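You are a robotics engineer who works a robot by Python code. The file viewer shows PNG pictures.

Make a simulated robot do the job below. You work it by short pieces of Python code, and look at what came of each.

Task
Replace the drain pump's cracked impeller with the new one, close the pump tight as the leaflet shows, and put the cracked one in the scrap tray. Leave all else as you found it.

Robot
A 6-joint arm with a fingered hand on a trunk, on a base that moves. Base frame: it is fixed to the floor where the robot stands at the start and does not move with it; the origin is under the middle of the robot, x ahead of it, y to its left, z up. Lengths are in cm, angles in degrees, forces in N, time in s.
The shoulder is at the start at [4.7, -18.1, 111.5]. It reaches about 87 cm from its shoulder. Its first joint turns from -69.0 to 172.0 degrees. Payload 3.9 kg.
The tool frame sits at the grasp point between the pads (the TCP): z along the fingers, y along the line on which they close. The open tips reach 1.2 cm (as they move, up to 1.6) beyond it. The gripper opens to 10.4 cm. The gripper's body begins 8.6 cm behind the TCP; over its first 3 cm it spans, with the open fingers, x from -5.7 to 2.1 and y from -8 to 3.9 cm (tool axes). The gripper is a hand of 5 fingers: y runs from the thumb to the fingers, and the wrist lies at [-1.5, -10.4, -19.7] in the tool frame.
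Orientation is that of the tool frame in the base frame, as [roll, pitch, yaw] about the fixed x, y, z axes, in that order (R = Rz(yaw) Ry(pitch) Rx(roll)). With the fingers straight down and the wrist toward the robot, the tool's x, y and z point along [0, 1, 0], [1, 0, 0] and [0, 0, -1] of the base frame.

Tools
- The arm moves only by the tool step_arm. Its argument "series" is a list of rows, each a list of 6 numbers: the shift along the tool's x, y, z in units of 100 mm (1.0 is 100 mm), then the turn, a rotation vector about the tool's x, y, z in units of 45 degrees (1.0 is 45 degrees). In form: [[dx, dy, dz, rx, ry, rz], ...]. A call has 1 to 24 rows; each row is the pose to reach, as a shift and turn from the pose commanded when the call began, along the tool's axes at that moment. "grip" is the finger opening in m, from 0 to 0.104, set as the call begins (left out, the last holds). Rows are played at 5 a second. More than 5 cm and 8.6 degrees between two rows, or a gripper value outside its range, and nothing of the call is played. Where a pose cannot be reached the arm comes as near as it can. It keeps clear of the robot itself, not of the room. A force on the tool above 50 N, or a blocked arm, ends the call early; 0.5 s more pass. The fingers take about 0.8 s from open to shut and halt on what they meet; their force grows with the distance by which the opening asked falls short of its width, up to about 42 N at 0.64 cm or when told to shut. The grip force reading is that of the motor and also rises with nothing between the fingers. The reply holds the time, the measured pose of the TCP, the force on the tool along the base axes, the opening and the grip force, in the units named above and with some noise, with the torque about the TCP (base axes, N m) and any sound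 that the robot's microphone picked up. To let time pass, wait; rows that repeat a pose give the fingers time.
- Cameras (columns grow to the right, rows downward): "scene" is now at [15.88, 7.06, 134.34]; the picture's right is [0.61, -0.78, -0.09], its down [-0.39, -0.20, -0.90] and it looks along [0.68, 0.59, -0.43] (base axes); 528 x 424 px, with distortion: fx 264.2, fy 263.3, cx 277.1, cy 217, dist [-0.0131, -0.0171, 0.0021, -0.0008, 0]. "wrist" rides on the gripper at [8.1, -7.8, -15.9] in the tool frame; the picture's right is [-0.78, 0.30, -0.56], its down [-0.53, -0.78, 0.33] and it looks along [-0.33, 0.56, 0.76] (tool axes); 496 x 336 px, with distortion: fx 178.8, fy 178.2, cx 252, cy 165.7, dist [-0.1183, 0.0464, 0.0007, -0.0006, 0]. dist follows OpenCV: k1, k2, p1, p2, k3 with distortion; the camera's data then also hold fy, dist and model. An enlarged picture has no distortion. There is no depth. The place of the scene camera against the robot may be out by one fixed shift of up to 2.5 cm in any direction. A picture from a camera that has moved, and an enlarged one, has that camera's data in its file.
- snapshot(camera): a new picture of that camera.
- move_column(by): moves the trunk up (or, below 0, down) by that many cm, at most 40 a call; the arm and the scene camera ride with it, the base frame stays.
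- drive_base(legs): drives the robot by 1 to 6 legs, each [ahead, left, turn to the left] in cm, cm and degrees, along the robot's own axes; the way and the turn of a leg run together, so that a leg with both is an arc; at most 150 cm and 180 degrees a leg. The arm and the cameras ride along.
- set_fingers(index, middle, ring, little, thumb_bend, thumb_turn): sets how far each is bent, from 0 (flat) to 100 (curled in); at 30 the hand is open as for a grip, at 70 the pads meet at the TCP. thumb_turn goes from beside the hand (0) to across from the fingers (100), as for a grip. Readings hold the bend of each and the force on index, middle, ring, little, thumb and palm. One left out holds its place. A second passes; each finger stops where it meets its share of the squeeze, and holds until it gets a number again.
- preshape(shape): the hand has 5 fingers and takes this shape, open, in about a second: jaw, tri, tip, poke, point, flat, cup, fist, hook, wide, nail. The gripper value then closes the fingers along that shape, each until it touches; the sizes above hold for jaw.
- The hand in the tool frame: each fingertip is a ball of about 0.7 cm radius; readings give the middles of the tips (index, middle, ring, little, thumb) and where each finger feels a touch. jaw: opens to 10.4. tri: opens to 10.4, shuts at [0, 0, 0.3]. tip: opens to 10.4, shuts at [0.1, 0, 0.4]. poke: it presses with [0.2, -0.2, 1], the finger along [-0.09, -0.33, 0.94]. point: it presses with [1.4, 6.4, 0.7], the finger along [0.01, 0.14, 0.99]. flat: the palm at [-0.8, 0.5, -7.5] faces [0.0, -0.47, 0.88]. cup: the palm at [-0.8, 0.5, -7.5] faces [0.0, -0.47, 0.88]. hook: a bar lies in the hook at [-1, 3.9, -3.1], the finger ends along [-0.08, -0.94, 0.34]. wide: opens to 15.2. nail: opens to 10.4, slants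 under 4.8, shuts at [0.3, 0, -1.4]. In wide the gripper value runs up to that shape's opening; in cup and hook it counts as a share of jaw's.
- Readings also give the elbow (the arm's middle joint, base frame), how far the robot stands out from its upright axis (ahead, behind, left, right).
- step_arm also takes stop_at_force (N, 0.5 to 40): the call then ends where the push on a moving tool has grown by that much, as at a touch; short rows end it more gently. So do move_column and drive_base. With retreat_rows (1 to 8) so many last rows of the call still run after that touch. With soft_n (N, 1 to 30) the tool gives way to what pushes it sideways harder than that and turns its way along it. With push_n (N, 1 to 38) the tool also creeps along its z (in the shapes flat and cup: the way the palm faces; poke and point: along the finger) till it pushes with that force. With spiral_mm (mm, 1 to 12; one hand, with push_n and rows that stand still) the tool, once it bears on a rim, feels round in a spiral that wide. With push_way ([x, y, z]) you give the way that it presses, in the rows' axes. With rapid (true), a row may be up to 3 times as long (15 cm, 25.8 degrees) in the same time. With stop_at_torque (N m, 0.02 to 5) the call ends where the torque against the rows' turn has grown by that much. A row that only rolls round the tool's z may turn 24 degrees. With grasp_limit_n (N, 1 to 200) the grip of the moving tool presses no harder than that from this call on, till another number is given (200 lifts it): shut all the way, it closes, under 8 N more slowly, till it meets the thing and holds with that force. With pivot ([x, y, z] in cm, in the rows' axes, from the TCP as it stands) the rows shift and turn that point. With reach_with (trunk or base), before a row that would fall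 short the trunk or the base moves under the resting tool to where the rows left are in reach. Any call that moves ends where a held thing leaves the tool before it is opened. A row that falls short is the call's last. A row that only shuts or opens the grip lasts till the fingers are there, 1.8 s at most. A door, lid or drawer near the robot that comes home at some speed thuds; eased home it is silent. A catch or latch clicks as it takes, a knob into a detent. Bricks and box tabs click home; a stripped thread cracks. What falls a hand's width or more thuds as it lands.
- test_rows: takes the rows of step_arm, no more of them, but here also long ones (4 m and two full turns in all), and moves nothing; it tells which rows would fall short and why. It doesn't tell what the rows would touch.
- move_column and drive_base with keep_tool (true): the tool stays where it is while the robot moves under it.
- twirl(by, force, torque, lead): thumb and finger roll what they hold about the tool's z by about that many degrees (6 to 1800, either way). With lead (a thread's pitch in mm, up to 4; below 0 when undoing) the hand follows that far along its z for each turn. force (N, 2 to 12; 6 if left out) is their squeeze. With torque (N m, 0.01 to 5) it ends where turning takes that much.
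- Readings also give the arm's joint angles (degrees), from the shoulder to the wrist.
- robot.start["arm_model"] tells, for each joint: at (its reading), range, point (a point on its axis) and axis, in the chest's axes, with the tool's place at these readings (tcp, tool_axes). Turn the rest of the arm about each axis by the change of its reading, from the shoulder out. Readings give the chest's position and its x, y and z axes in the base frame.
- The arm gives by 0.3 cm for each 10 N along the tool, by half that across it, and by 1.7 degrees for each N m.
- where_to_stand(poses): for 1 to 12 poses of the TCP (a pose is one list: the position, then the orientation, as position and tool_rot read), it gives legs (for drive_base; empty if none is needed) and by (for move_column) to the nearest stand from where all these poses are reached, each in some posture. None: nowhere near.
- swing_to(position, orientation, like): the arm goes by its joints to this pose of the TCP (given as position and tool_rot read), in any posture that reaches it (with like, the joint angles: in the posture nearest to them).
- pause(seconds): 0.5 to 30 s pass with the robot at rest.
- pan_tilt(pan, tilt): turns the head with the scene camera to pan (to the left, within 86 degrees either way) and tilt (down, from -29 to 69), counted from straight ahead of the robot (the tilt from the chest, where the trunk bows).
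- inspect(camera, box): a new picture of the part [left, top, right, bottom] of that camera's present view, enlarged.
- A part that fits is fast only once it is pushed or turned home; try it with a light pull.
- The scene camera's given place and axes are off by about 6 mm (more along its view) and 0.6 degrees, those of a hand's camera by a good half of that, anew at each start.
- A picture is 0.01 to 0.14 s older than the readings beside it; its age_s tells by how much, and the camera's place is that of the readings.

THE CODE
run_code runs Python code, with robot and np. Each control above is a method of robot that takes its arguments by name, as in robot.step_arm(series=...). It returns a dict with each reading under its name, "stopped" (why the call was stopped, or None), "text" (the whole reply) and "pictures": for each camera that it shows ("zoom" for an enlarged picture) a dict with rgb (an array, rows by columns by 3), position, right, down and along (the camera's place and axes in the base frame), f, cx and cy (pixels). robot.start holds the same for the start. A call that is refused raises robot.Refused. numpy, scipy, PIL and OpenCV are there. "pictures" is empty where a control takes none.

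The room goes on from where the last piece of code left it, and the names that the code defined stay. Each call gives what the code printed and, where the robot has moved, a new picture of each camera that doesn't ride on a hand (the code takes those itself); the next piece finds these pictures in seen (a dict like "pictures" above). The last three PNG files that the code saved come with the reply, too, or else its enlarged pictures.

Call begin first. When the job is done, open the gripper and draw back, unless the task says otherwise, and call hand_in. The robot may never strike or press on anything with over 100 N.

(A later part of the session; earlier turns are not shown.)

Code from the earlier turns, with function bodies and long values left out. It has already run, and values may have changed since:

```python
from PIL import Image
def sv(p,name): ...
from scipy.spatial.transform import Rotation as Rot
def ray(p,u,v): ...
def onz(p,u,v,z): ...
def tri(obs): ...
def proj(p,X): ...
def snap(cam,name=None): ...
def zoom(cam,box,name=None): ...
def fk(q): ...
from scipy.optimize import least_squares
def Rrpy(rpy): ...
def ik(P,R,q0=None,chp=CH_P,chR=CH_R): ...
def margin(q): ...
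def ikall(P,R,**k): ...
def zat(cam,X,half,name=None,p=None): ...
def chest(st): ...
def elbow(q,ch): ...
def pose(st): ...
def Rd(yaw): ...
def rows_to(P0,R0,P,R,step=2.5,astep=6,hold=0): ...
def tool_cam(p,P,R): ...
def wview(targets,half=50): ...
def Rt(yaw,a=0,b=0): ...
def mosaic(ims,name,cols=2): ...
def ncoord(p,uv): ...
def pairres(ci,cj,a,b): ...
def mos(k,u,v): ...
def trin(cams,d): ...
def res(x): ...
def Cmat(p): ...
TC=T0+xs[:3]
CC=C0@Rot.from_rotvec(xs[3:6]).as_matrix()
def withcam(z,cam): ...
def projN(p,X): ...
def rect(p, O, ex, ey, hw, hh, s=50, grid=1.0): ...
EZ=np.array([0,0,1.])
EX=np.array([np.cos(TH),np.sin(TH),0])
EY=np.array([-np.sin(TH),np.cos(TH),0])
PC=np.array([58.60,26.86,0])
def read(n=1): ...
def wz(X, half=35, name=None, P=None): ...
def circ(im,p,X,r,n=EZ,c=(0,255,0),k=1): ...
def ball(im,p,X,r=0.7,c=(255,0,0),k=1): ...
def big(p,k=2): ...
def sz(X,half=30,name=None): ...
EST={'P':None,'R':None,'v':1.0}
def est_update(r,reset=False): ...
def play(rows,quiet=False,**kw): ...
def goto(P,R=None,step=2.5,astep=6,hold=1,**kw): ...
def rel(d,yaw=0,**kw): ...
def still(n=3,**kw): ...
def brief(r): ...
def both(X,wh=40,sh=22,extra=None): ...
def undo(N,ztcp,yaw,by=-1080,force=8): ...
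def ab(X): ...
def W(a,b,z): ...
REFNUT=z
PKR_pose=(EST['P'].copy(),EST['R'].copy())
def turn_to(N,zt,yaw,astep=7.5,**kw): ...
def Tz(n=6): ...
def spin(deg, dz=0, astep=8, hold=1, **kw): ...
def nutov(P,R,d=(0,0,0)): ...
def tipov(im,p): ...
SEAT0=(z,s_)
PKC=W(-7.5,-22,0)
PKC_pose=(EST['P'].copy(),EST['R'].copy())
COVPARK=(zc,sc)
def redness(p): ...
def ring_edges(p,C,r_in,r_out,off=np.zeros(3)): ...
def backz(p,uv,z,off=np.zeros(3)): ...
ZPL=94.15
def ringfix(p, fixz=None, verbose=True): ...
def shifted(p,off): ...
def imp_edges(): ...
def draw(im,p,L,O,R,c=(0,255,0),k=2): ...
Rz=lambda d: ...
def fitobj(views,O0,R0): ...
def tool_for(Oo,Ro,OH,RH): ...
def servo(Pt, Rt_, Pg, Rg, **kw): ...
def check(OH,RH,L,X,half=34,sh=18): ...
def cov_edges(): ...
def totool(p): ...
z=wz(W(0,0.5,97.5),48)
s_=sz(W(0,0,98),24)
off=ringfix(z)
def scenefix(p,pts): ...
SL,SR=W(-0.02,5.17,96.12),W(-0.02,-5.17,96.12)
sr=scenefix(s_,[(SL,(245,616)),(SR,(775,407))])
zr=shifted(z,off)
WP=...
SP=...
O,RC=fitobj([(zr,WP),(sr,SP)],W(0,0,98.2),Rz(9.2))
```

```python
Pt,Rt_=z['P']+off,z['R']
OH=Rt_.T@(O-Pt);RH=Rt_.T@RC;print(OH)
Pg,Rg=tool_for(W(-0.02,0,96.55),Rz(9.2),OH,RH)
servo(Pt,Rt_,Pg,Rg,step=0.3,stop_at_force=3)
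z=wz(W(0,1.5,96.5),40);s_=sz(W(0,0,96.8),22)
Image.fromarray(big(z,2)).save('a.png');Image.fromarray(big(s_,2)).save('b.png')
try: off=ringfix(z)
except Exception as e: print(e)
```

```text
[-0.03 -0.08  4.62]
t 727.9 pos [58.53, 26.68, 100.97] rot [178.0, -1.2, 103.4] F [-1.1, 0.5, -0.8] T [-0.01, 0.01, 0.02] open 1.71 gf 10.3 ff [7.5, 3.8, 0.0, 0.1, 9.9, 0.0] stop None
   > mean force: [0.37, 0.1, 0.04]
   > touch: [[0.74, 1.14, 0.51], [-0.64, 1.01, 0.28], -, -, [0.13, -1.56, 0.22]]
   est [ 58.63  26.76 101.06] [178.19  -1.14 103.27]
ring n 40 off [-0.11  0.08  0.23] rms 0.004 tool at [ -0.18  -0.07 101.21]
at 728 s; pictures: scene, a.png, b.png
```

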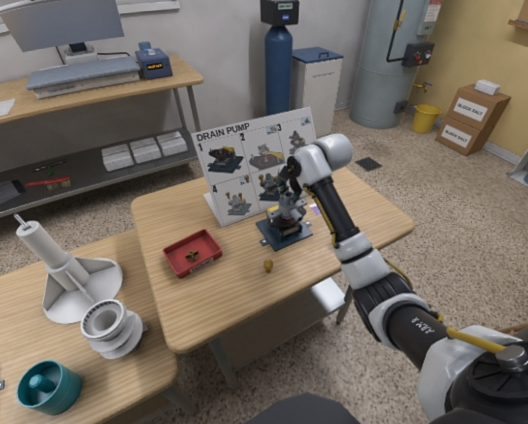

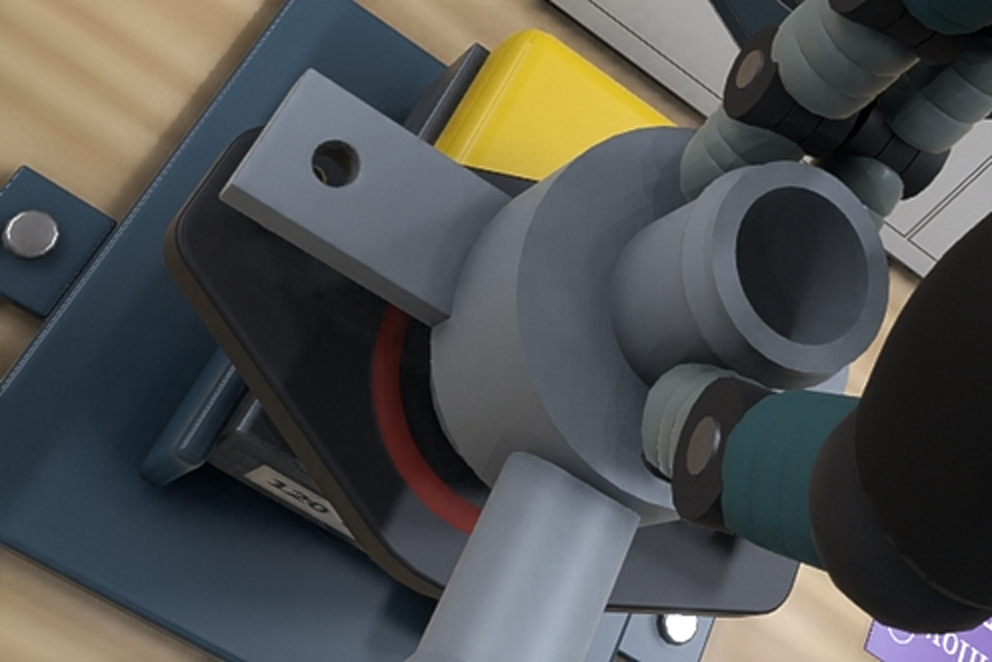

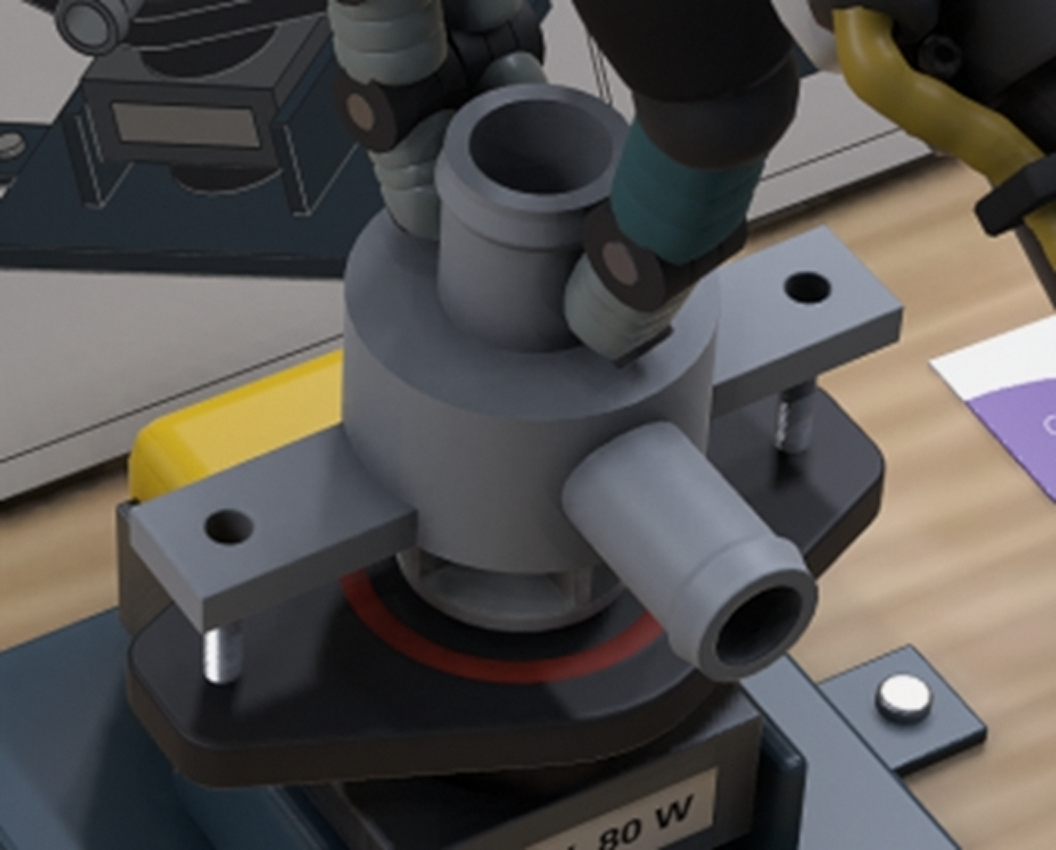

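```python
SCAM=(np.array(sr['position']),Cmat(sr));BOLTR=onz(sr,869/2-.25,724/2-.25,86.75)
sr2=withcam(s_,SCAM);print(projN(sr2,BOLTR)*2+.5,'seen 903,695');o_=ringfix(sr2,0.0)
zr=shifted(z,off)
WP=[((1.07,6.23,.8),(309,68)),((-1.07,6.23,.8),(229,181)),((-1.07,6.23,0),(220,197)),((0,5.17,.8),(336,163)),((0,0,5.95),(803,264))]
SP=[((0,5.17,.8),(229,526)),((0,-5.17,.8),(807,287)),((1.07,6.23,.8),(133,510)),((-1.07,6.23,.8),(203,599)),((-1.07,6.23,0),(203,631)),((1.07,-6.23,.8),(825,227)),((-1.07,-6.23,.8),(903,307)),((-1.07,-6.23,0),(900,339)),((0,0,5.95),(541,146))]
O,RC=fitobj([(zr,WP),(sr2,SP)],W(0,0,96.5),Rz(9.2))
print(ab(O+RC@[0,5.17,0]),ab(O+RC@[0,-5.17,0]))
Pt,Rt_=z['P']+off,z['R'];print('rigid',ab(Pt+Rt_@OH))
```

```text
[902.53 693.82] seen 903,695
ring n 10 off [0.04 0.   0.  ] rms 0.006 tool at 
O [-0.02 -0.07 96.5 ] rot(a,b,z) [-0.2 -0.7  0.8] rms 2.2
[-0.09  5.1  96.49] [ 0.05 -5.24 96.51]
rigid [-0.1   0.01 96.59]
at 728 s; pictures: none, as the robot has not moved
```

```python
r=rel(0.03*EX+0.05*EY,yaw=-0.6,quiet=True)
r=rel([0,0,-1.4],step=0.08,hold=3,stop_at_force=3)
z,s_=both(W(0,0.5,96.3),42,22)
```

```text
t 733.3 pos [58.49, 26.82, 99.53] rot [178.1, -1.4, 102.6] F [0.1, 1.4, -0.3] T [0.04, 0.0, -0.01] open 1.68 gf 10.7 ff [7.3, 3.9, 0.1, 0.0, 9.6, 0.1] stop None
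   > mean force: [-0.19, 0.38, -0.31]
   > touch: [[0.55, 1.11, 0.5], [-0.6, 1.0, 0.3], -, -, [0.14, -1.44, 0.31]]
   est [58.6  26.84 99.61] [178.15  -1.26 102.64]
at 734 s; pictures: scene, a.png, b.png
```

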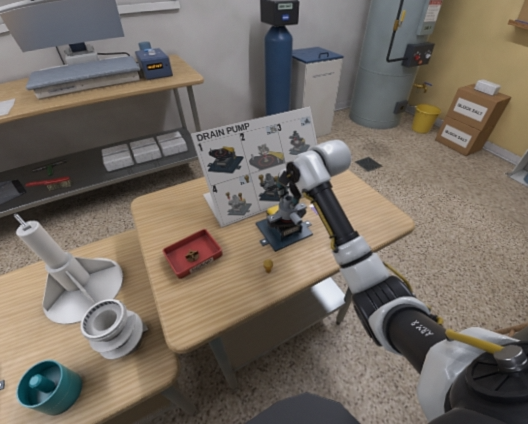

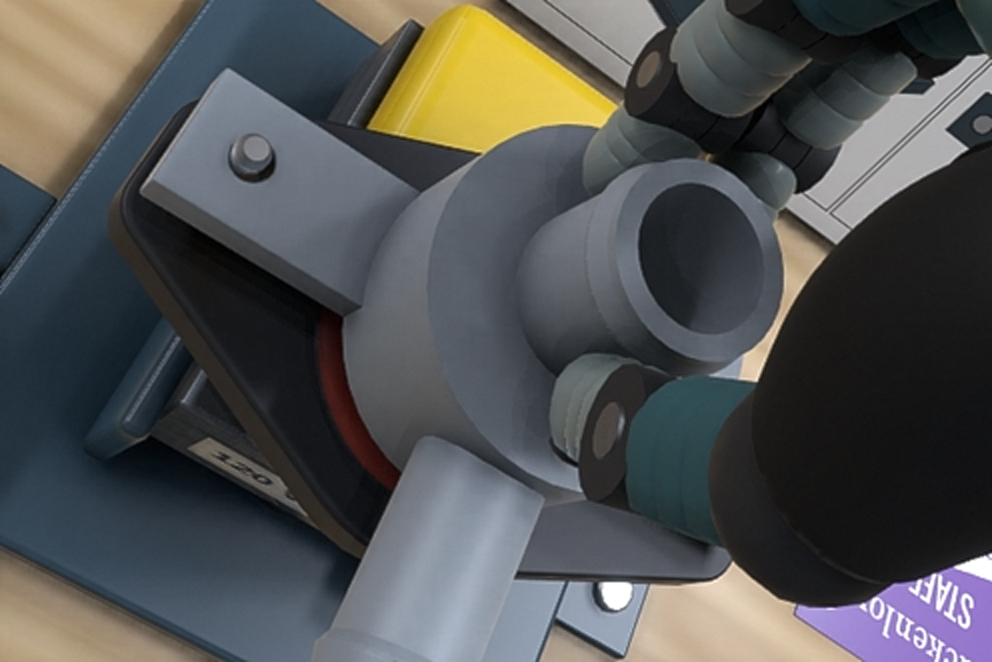

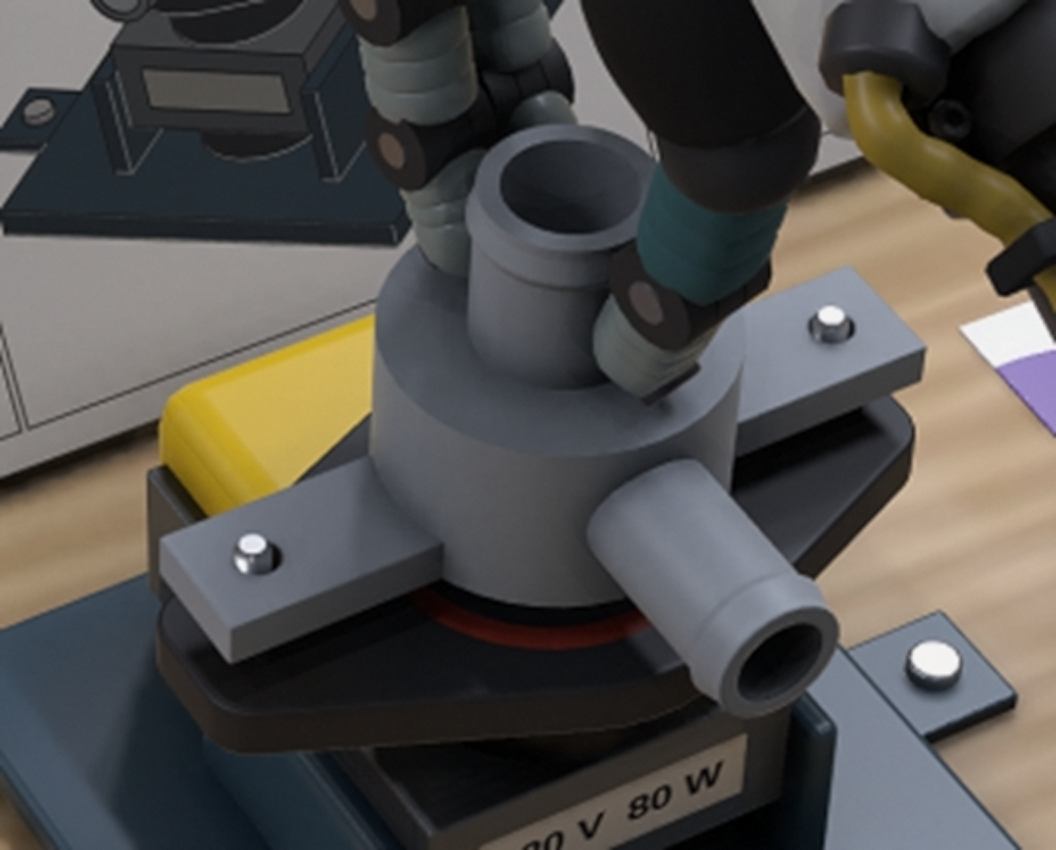

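```python
r=rel(0.03*EY+0.02*EX-1.2*EZ,step=0.08,hold=3,stop_at_force=5)
r=still(4)
r=still(4,grip=0.032,quiet=True);r=still(3,grip=0.046,quiet=True)
rel([0,0,4.5],step=0.6,quiet=True);goto(W(0,0,103),99.2,quiet=True)
z,s_=both(W(0,0,100),50,28)
mosaic([rect(p,W(0,0,96),-EY,EZ,7.5,4.5,60,0.5) for p in (SEAT0[1],s_)],'c.png',1)
```

```text
t 737.8 pos [58.68, 26.92, 98.59] rot [177.9, -1.2, 102.7] F [0.5, -0.2, 2.7] T [0.0, 0.06, -0.02] open 1.65 gf 15.4 ff [9.5, 5.5, 0.1, 0.0, 14.4, 0.1] stop None
   > mean force: [-0.06, -0.82, 3.21]
   > touch: [[0.74, 1.05, 0.41], [-0.71, 1.01, 0.23], -, -, [0.15, -1.41, 0.31]]
   est [58.63 26.88 98.46] [178.09  -1.24 102.65]
t 738.7 pos [58.68, 26.92, 98.59] rot [177.9, -1.2, 102.7] F [0.5, -1.2, 2.7] T [-0.02, 0.04, 0.01] open 1.65 gf 15.3 ff [9.5, 5.7, 0.0, 0.0, 14.4, 0.1] stop None
   > mean force: [0.14, -1.06, 3.07]
   > touch: [[0.78, 1.05, 0.34], [-0.65, 0.98, 0.27], -, -, [0.09, -1.34, 0.28]]
   est [58.64 26.89 98.49] [178.05  -1.23 102.66]
at 745 s; pictures: scene, a.png, b.png, c.png
```

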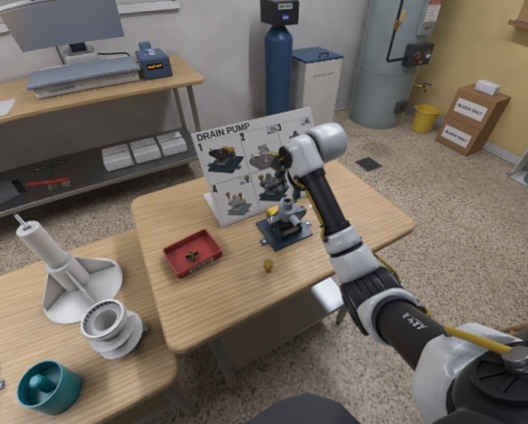

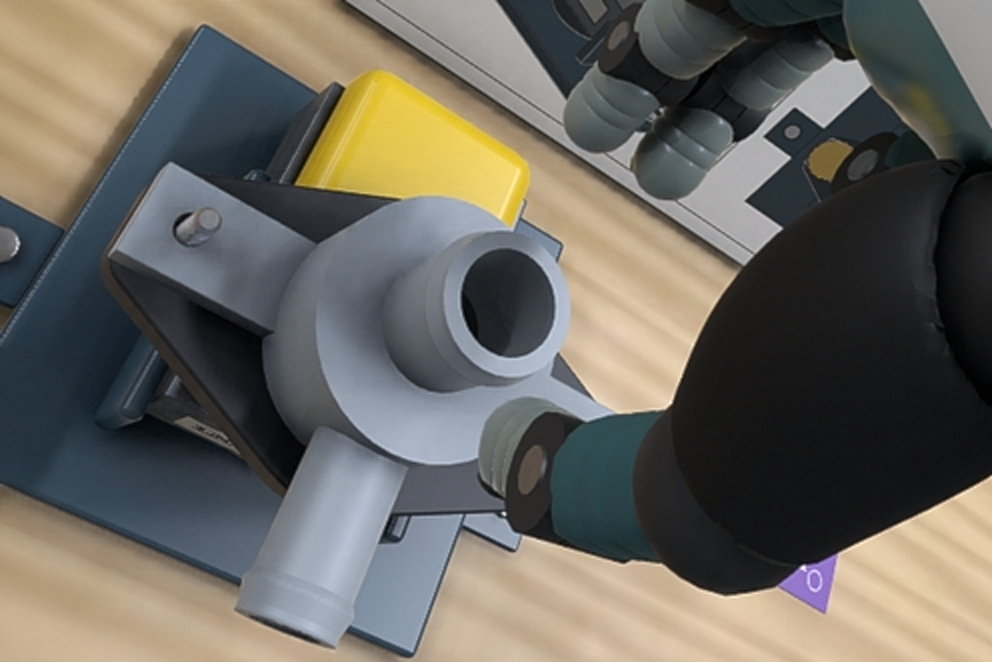

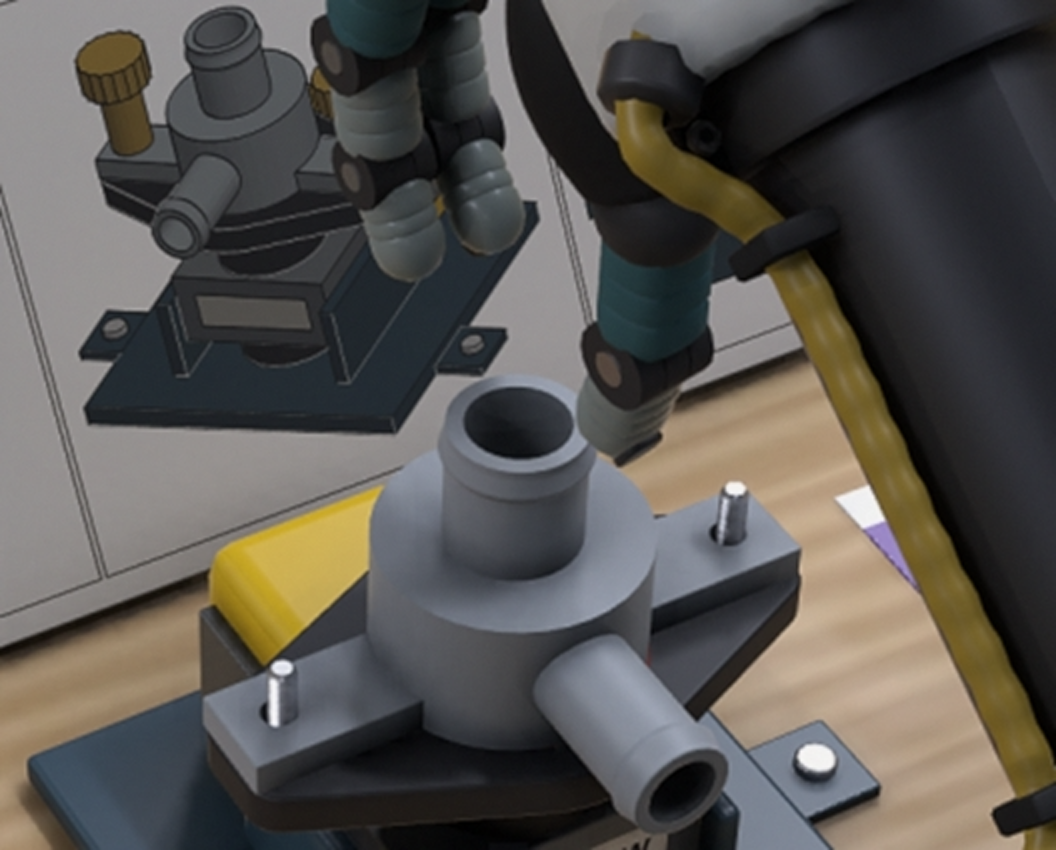

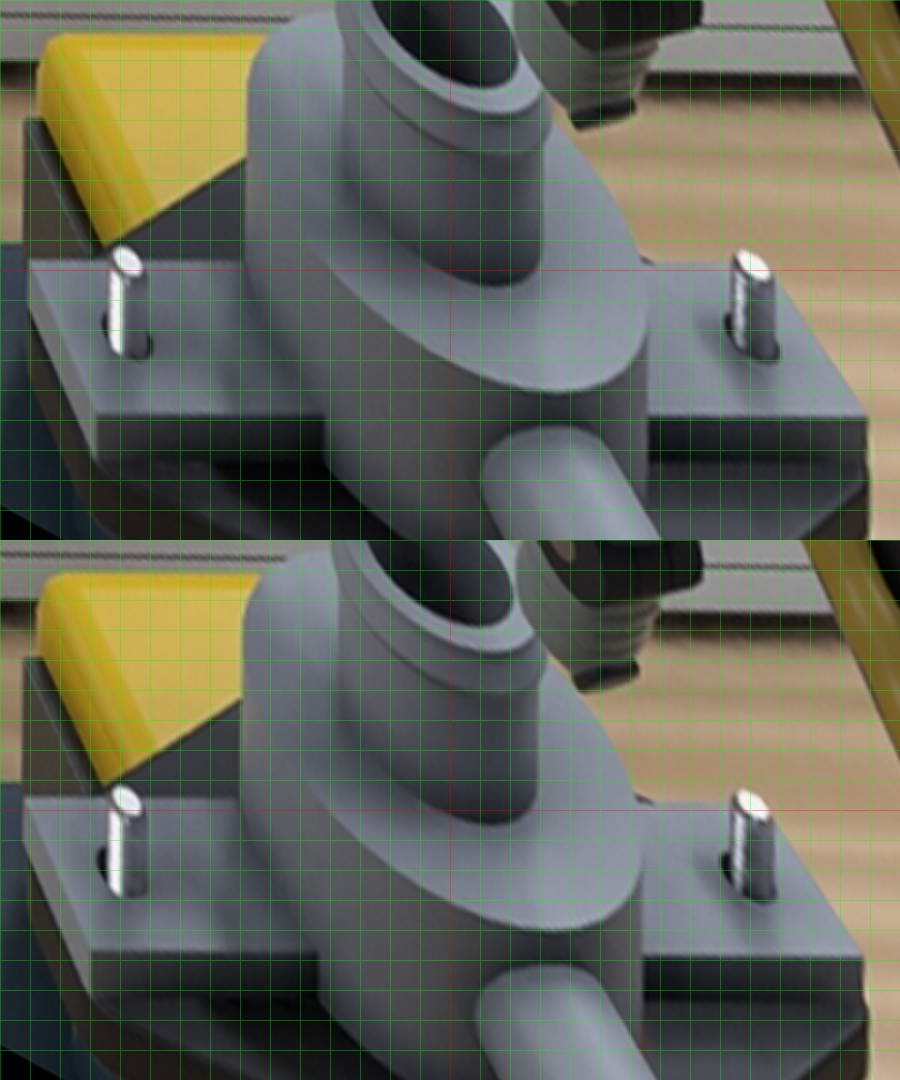

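```python
def nut_edges():
    t=np.linspace(0,2*np.pi,49);c=lambda r,h:np.c_[r*np.cos(t),r*np.sin(t),h+0*t]
    return [c(1.28,3.7),c(0.775,0),c(1.3,2.4)]
goto(W(-4,-6,104),110,quiet=True)
r=robot.preshape(shape='tip')
goto(PKR_pose[0]+EZ*8,140,grip=0.042,quiet=True);goto(PKR_pose[0]+EZ*2.5,140,quiet=True)
r=goto(PKR_pose[0]-EZ*0.1,140,step=0.5,stop_at_force=3)
z,s_=both(EST['P']-EZ*1.5,32,18)
mosaic([rect(totool(p),[0,0,-0.25],[-1,0,0],[0,1,0],3.5,3.5,80,0.5) for p in (REFNUT,z)],'c.png',2)
```

```text
t 751.3 pos [49.27, 14.01, 89.78] rot [180.0, 0.0, 140.1] F [-0.2, -0.4, 0.6] T [0.0, -0.01, 0.01] open 4.08 gf 0.1 ff [0.1, 0.0, 0.1, 0.0, 0.0, 0.0] stop None
   est [49.33 14.02 89.76] [180.     0.   140.03]
at 752 s; pictures: scene, a.png, b.png, c.png
```

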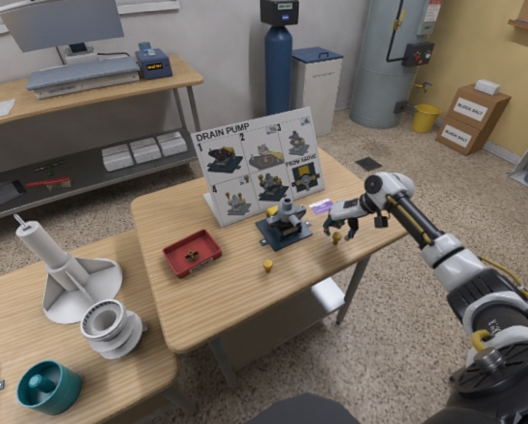

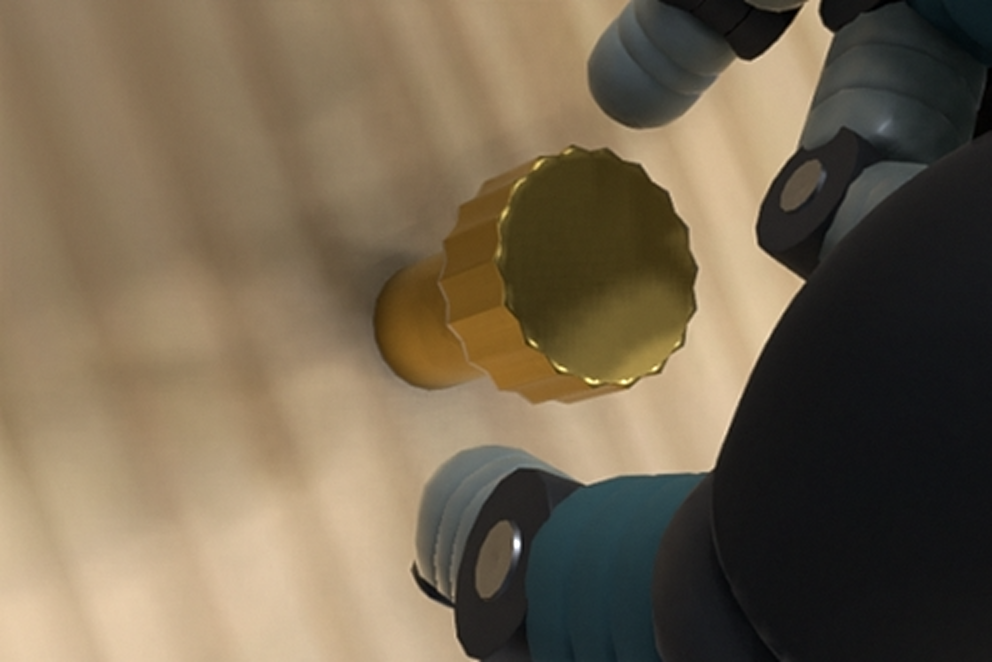

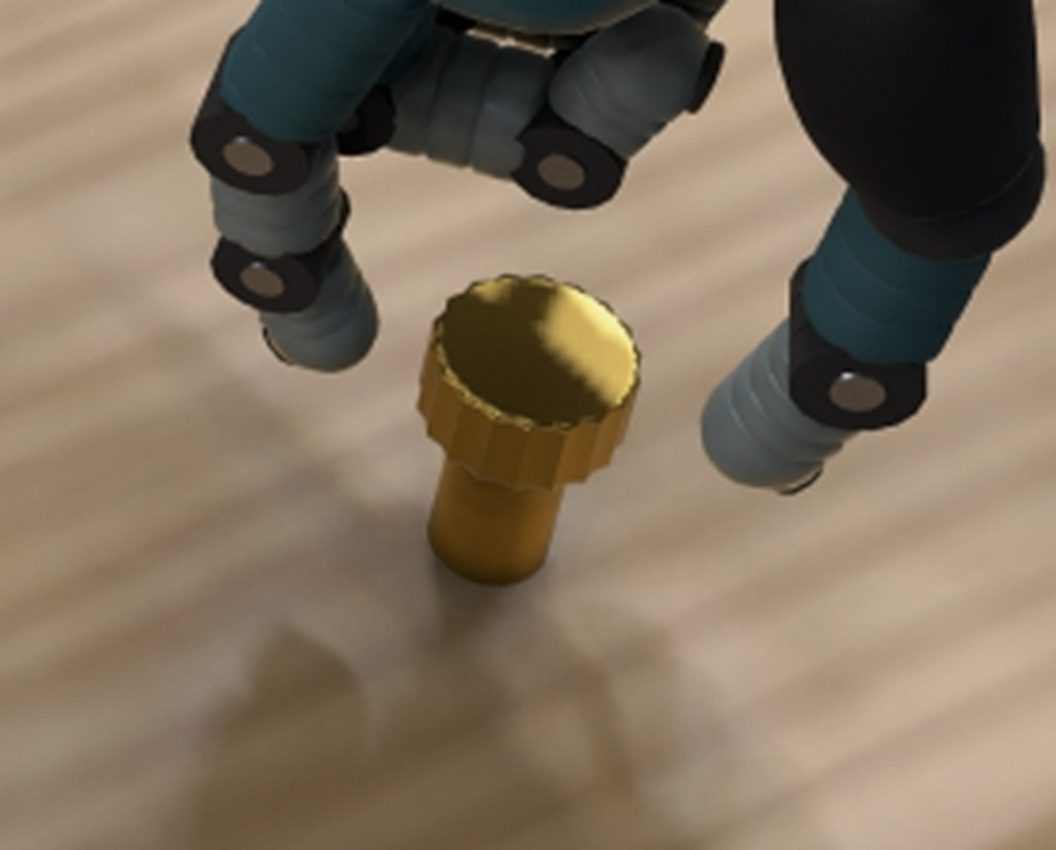

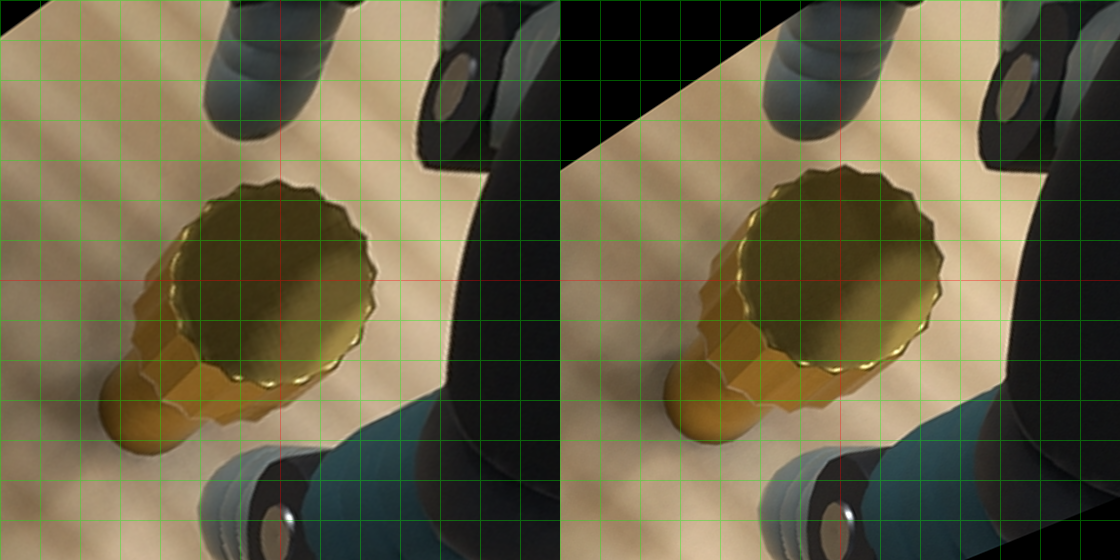

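```python
r=rel(EST['R']@np.array([0,0.15,0]),quiet=True)
r=still(6,grip=0.0,grasp_limit_n=8);print(r['fingertips'])
rel([0,0,2],step=0.4,quiet=True);goto(EST['P']*[1,1,0]+EZ*102.5,140,step=1.5,quiet=True)
goto(SR*[1,1,0]+EZ*102.5,140,step=1.5,quiet=True);r=goto(SR*[1,1,0]+EZ*101.3,140,step=0.4,hold=3)
z=wz(SR+EZ*2.2,32);s_=sz(SR+EZ*2,16)
Image.fromarray(big(z,2)).save('a.png');Image.fromarray(big(s_,2)).save('b.png')
```

```text
t 754.7 pos [49.41, 14.13, 89.82] rot [180.0, 0.0, 140.1] F [0.0, 0.4, 0.1] T [0.0, -0.03, 0.02] open 2.27 gf 7.6 ff [6.7, 0.0, 0.0, 0.0, 6.6, 0.1] stop None
   > mean force: [0.02, 0.02, 0.1]
   > touch: [[0.03, 1.5, 0.43], -, -, -, [0.0, -1.18, 0.24]]
   est [49.42 14.13 89.79] [180.     0.   140.06]
[[0.09, 1.93, 0.45], [-0.93, -0.36, -5.81], [-2.49, -0.57, -6.43], [-3.73, -0.6, -7.01], [0.01, -1.67, 0.31]]
t 762.0 pos [59.51, 21.7, 101.3] rot [180.0, 0.0, 140.1] F [0.3, -0.3, -0.4] T [-0.01, -0.02, -0.01] open 2.34 gf 8.4 ff [6.7, 0.0, 0.0, 0.0, 6.7, 0.0] stop None
   > mean force: [-0.13, 0.04, -0.54]
   > touch: [[-0.07, 1.42, 0.29], -, -, -, [0.04, -1.2, 0.36]]
   est [ 59.44  21.74 101.3 ] [180.     0.   140.03]
at 763 s; pictures: scene, a.png, b.png
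```

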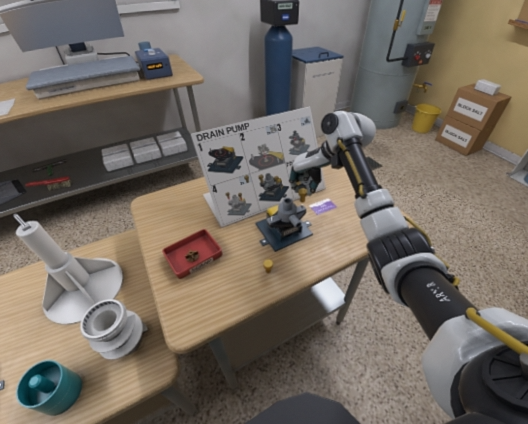

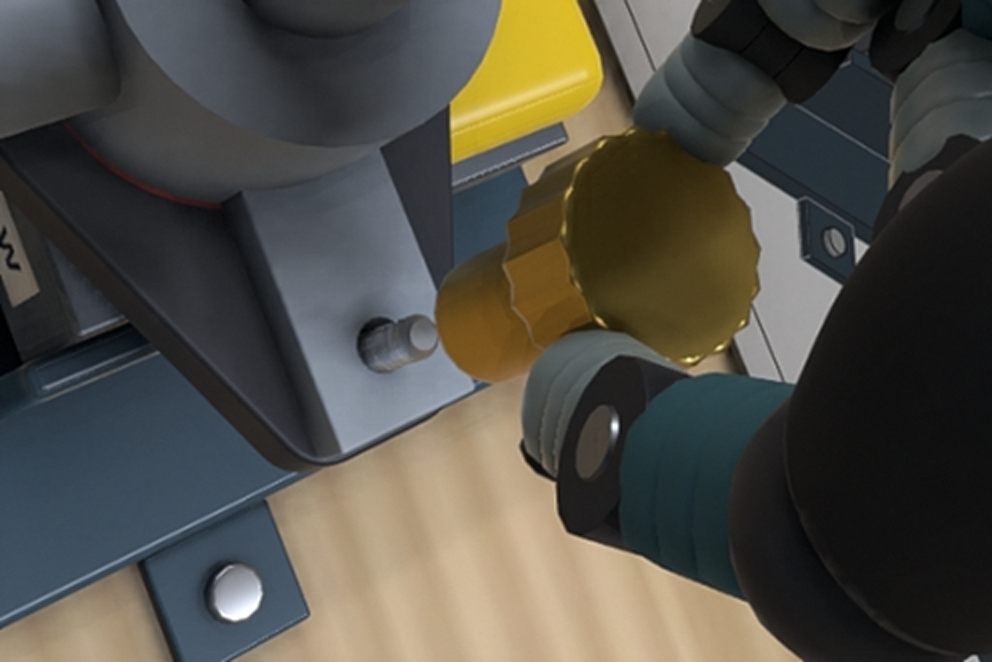

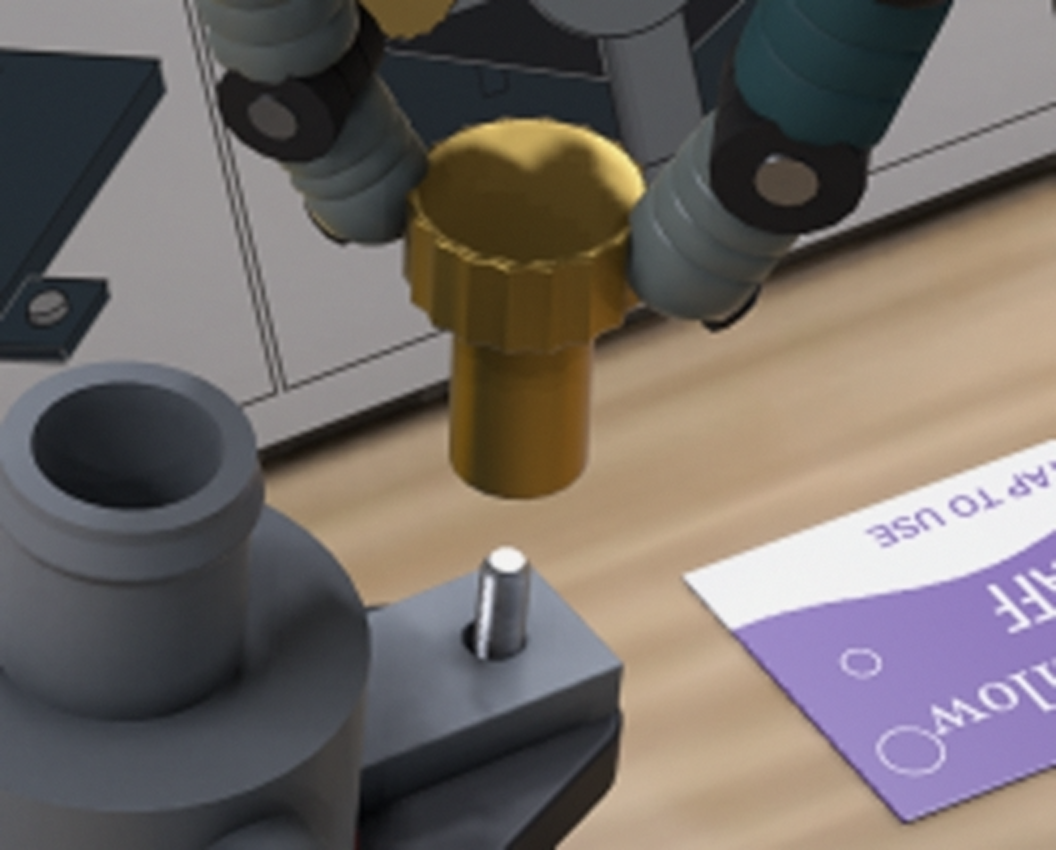

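```python
def pin(p,X,uv):
    # shift the camera across its line of sight so that X shows at uv (2x picture)
    o,d=ray(p,(uv[0]-.5)/2,(uv[1]-.5)/2);v=np.array(X)-o;off=v-d*(v@d);return shifted(p,off),off
def fitnut(views,O0):
    t=np.linspace(0,2*np.pi,361);cs=np.c_[np.cos(t),np.sin(t),0*t]
    def f(x):
        R=Rot.from_rotvec([x[3],x[4],0]).as_matrix();o=[]
        for p,D in views:
            for key,(r_,h) in (('top',(1.29,3.68)),('bot',(0.775,0.02))):
                uv=projN(p,x[:3]+(cs*r_+EZ*h)@R.T)*2+.5;c=uv.mean(0)
                for q in D.get(key,[]):
                    d=np.linalg.norm(uv-q,axis=1);i=d.argmin();tt=uv[(i+1)%360]-uv[i-1 if i else 359];n=np.array([tt[1],-tt[0]])/np.linalg.norm(tt)
                    o.append((np.array(q)-uv[i])@n*(0.5 if key=='top' else 1))
            for q in D.get('side',[]):
                oo,d=ray(p,(q[0]-.5)/2,(q[1]-.5)/2);n=np.cross(d,R[:,2]);n/=np.linalg.norm(n)
                o.append((abs((x[:3]-oo)@n)-0.775)*2*p['f']/((x[:3]-oo)@p['along']))
        return np.array(o)
    s=least_squares(f,np.r_[O0,0,0],loss='soft_l1',f_scale=1.5);R=Rot.from_rotvec([s.x[3],s.x[4],0]).as_matrix()
    print('nut bottom',ab(s.x[:3]).round(3),'tilt(a,b)',(Rz(-9.2)@np.degrees([s.x[3],s.x[4],0])).round(1),'rms',np.std(s.fun).round(1),'sd',np.sqrt(np.diag(np.linalg.inv(s.jac.T@s.jac))).round(3))
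    return s.x[:3],R
zr,off=pin(z,SR,(423,334));sr,o2_=pin(withcam(s_,SCAM),SR,(506,560));print(off,o2_)
WD=dict(top=[(637,128),(605,138),(578,166),(565,204),(563,246),(574,288),(593,319),(688,365),(724,350),(749,322),(761,285),(760,240),(748,200)],bot=[(441,283),(435,312),(441,343),(462,370),(490,381)],side=[(475,255),(500,243),(520,374)])
SD=dict(top=[(408,195),(430,150),(470,126),(530,117),(590,130),(630,160),(645,195),(600,253),(540,268),(490,265),(440,245)],bot=[(470,486),(520,498),(565,486)],side=[(451,380),(449,450),(593,360),(589,450)])
O,RN=fitnut([(zr,WD),(sr,SD)],SR+EZ*1.8)
for p,n in ((zr,'a.png'),(sr,'b.png')):
    im=big(p);draw(im,p,nut_edges(),O,RN);draw(im,p,[np.array([[0,0,-1.2],[0,0,5]])],SR,np.eye(3),(255,0,0));Image.fromarray(im).save(n)
```

```text
[-0.   -0.09 -0.01] [-0.02 -0.04 -0.  ]
nut bottom [ 0.09 -5.28 97.62] tilt(a,b) [-1.5  3.   0. ] rms 1.3 sd [0.01 0.01 0.02 0.   0.  ]
at 763 s; pictures: a.png, b.png
```

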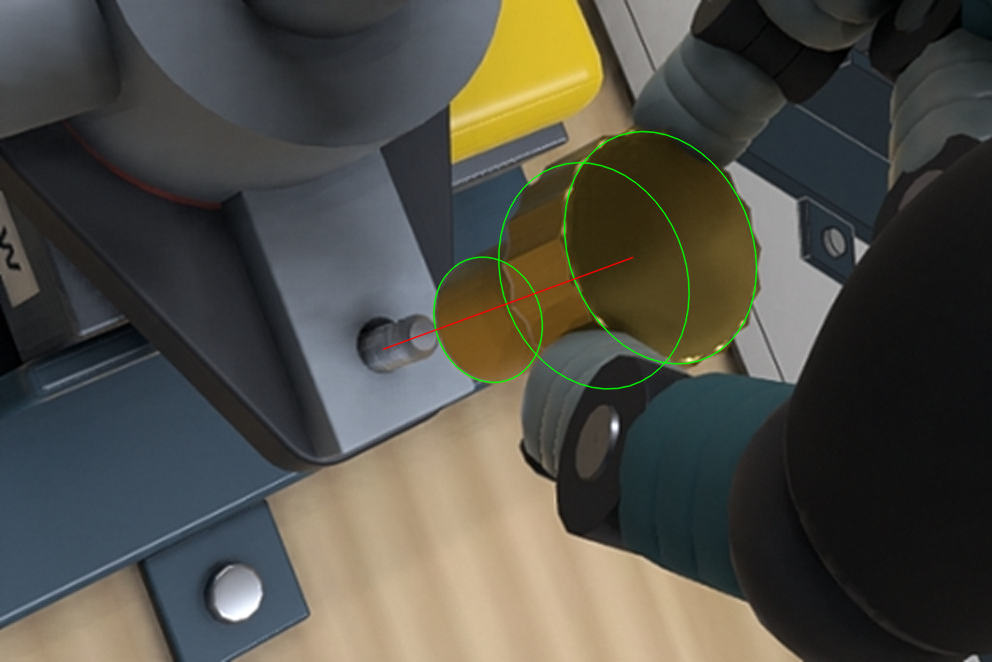

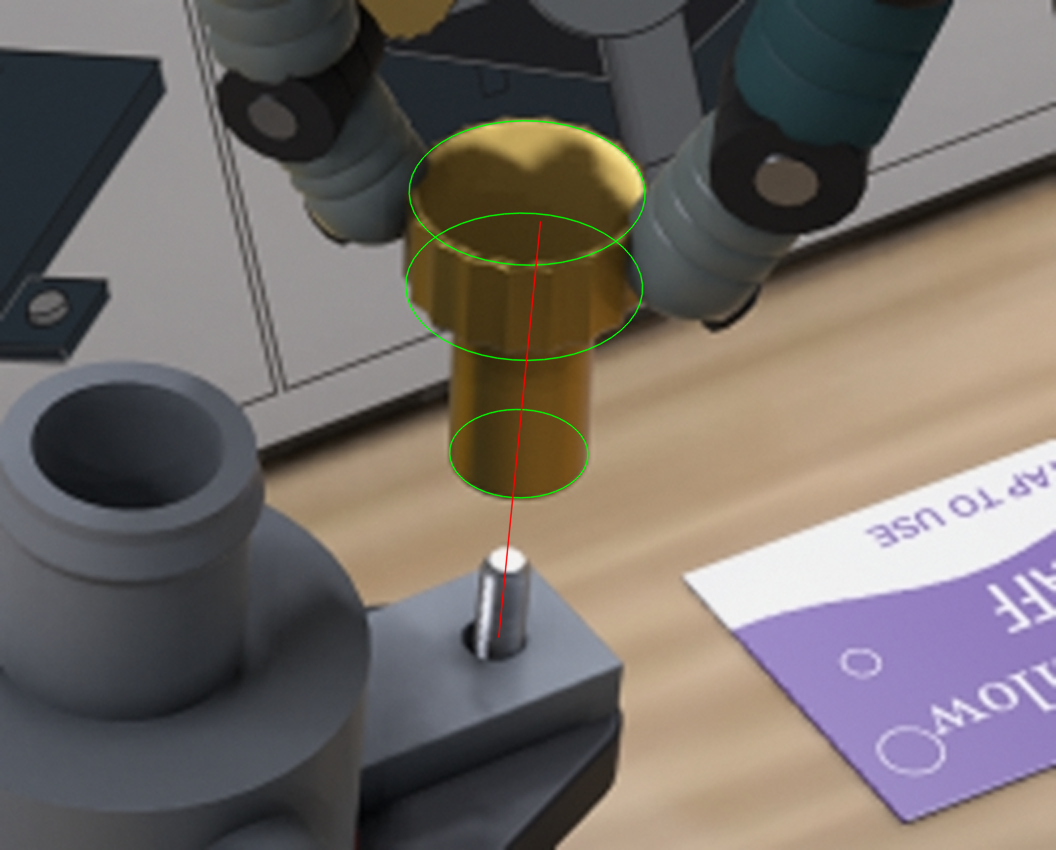

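```python
Pt,Rt_=z['P']+off,z['R']
OH=Rt_.T@(O-Pt);RH=Rt_.T@RN;print(OH)
Pg,Rg=tool_for(SR+EZ*0.95,np.eye(3),OH,RH)
servo(Pt,Rt_,Pg,Rg,step=0.3,stop_at_force=3)
z=wz(SR+EZ*2.0,32);s_=sz(SR+EZ*1.5,16)
def shownut(zr,sr,S,O,R):
    for p,n in ((zr,'a.png'),(sr,'b.png')):
        im=big(p);draw(im,p,nut_edges()[:2],O,R);draw(im,p,[np.array([[0,0,-1.2],[0,0,5]])],S,np.eye(3),(255,0,0));Image.fromarray(im).save(n)
print(ab(z['P']+z['R']@OH))
shownut(z,withcam(s_,(sr['position'],Cmat(sr))),SR,z['P']+z['R']@OH,z['R']@RH)
```

```text
[0.02 0.07 3.66]
t 763.7 pos [59.23, 21.77, 100.85] rot [176.7, 1.0, 140.1] F [0.0, -0.1, -1.1] T [-0.01, 0.0, 0.02] open 2.34 gf 7.7 ff [6.8, 0.0, 0.0, 0.0, 6.8, 0.0] stop None
   > mean force: [0.05, 0.12, -0.4]
   > touch: [[-0.03, 1.39, 0.3], -, -, -, [0.02, -1.26, 0.26]]
   est [ 59.16  21.72 100.77] [176.75   0.85 140.03]
[ 0.04 -4.96 97.18]
at 764 s; pictures: scene, a.png, b.png
```

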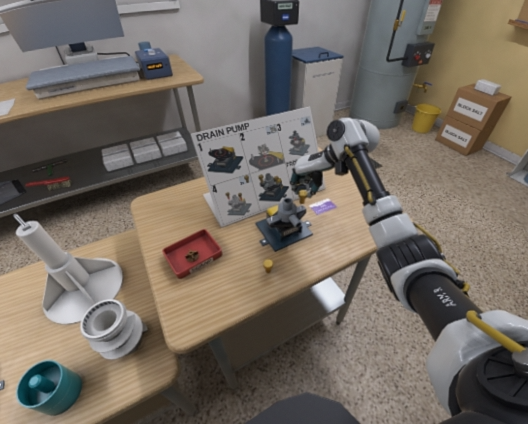

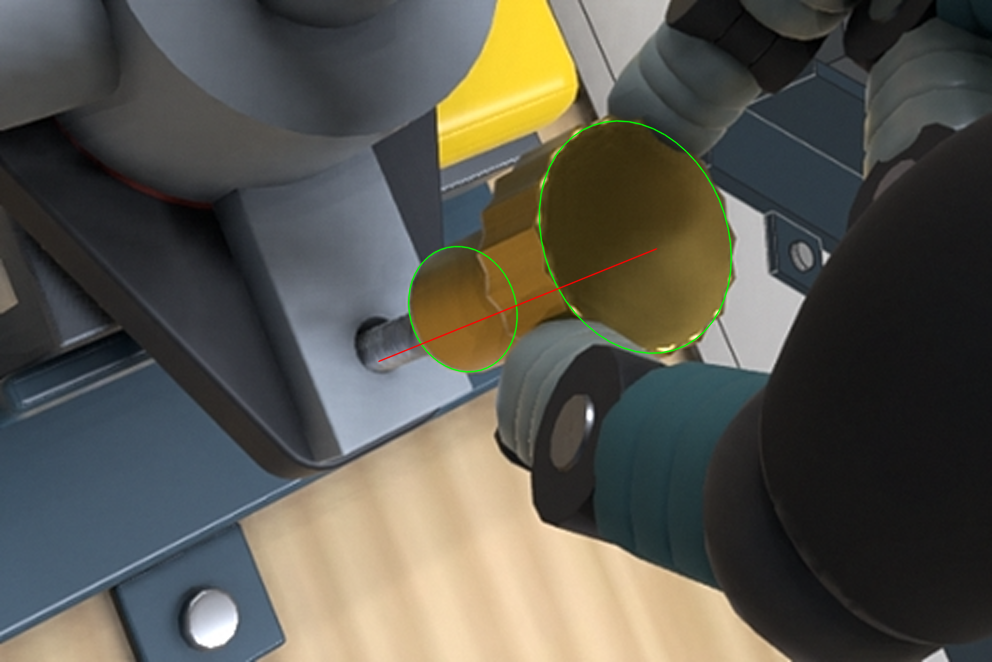

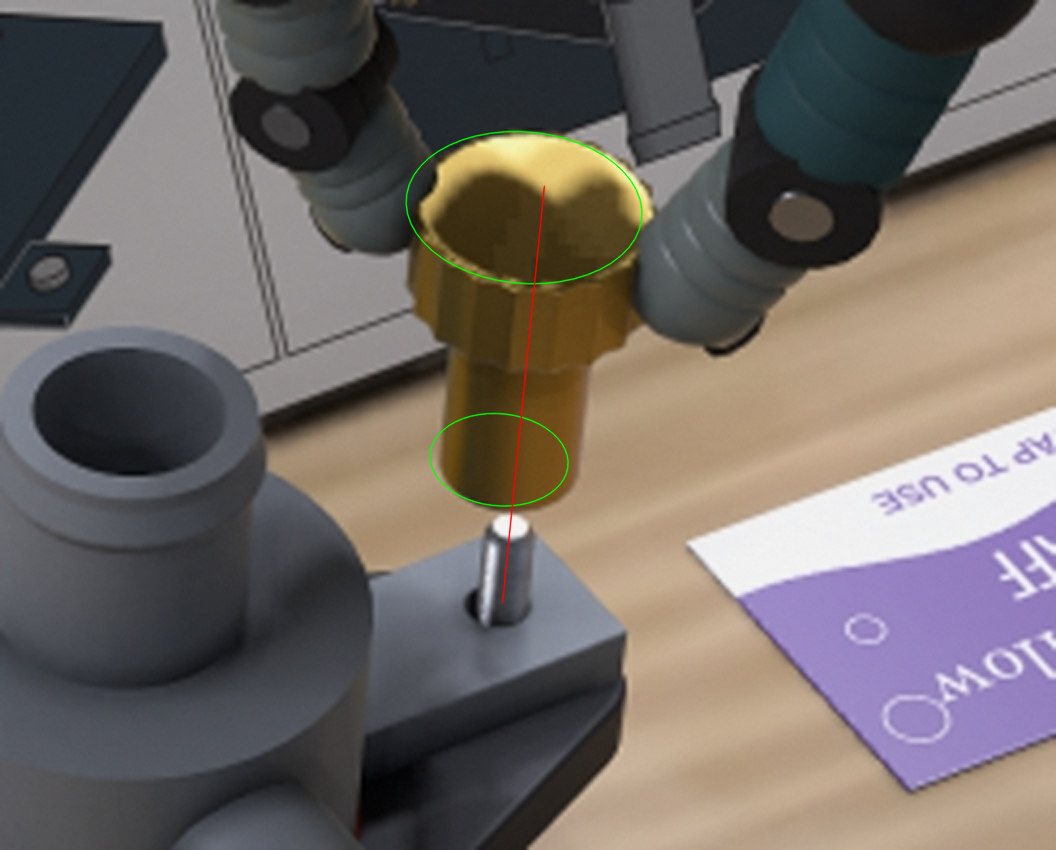

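```python
rel(-0.06*EY-0.01*EX,quiet=True)
r=rel([0,0,-1.9],step=0.08,hold=0,stop_at_force=3)
r=still(4)
z=wz(SR+EZ*1.2,32);s_=sz(SR+EZ*1.0,16)
print(ab(z['P']+z['R']@OH))
shownut(z,withcam(s_,(sr['position'],Cmat(sr))),SR,z['P']+z['R']@OH,z['R']@RH)
```

```text
t 769.9 pos [59.2, 21.65, 98.92] rot [176.7, 0.9, 140.1] F [-0.2, -0.1, -2.8] T [-0.01, -0.01, 0.0] open 2.34 gf 7.7 ff [7.3, 0.0, 0.0, 0.1, 6.5, 0.0] stop stopped in row 23: the force on the tool changed by as much as was asked; the commanded pose now lies on the row's line, as far along as the tool got
   > touch: [[-0.02, 1.42, 0.32], -, -, -, [-0.01, -1.1, 0.29]]
   > stopped in row 23: the force on the tool changed by as much as was asked; the commanded pose now lies on the row's line, as far along as the tool got
   est [59.2  21.65 98.92] [176.7   0.9 140.1]
t 770.8 pos [59.19, 21.64, 98.93] rot [176.7, 1.0, 140.1] F [1.7, 1.0, -1.7] T [0.0, 0.01, 0.01] open 2.34 gf 8.1 ff [7.7, 0.0, 0.1, 0.0, 6.2, 0.1] stop None
   > mean force: [1.16, 0.57, -1.93]
   > touch: [[0.01, 1.43, 0.32], -, -, -, [-0.05, -1.11, 0.27]]
   est [59.19 21.64 98.93] [176.7    0.95 140.1 ]
[-0.   -5.1  95.28]
at 771 s; pictures: scene, a.png, b.png
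```

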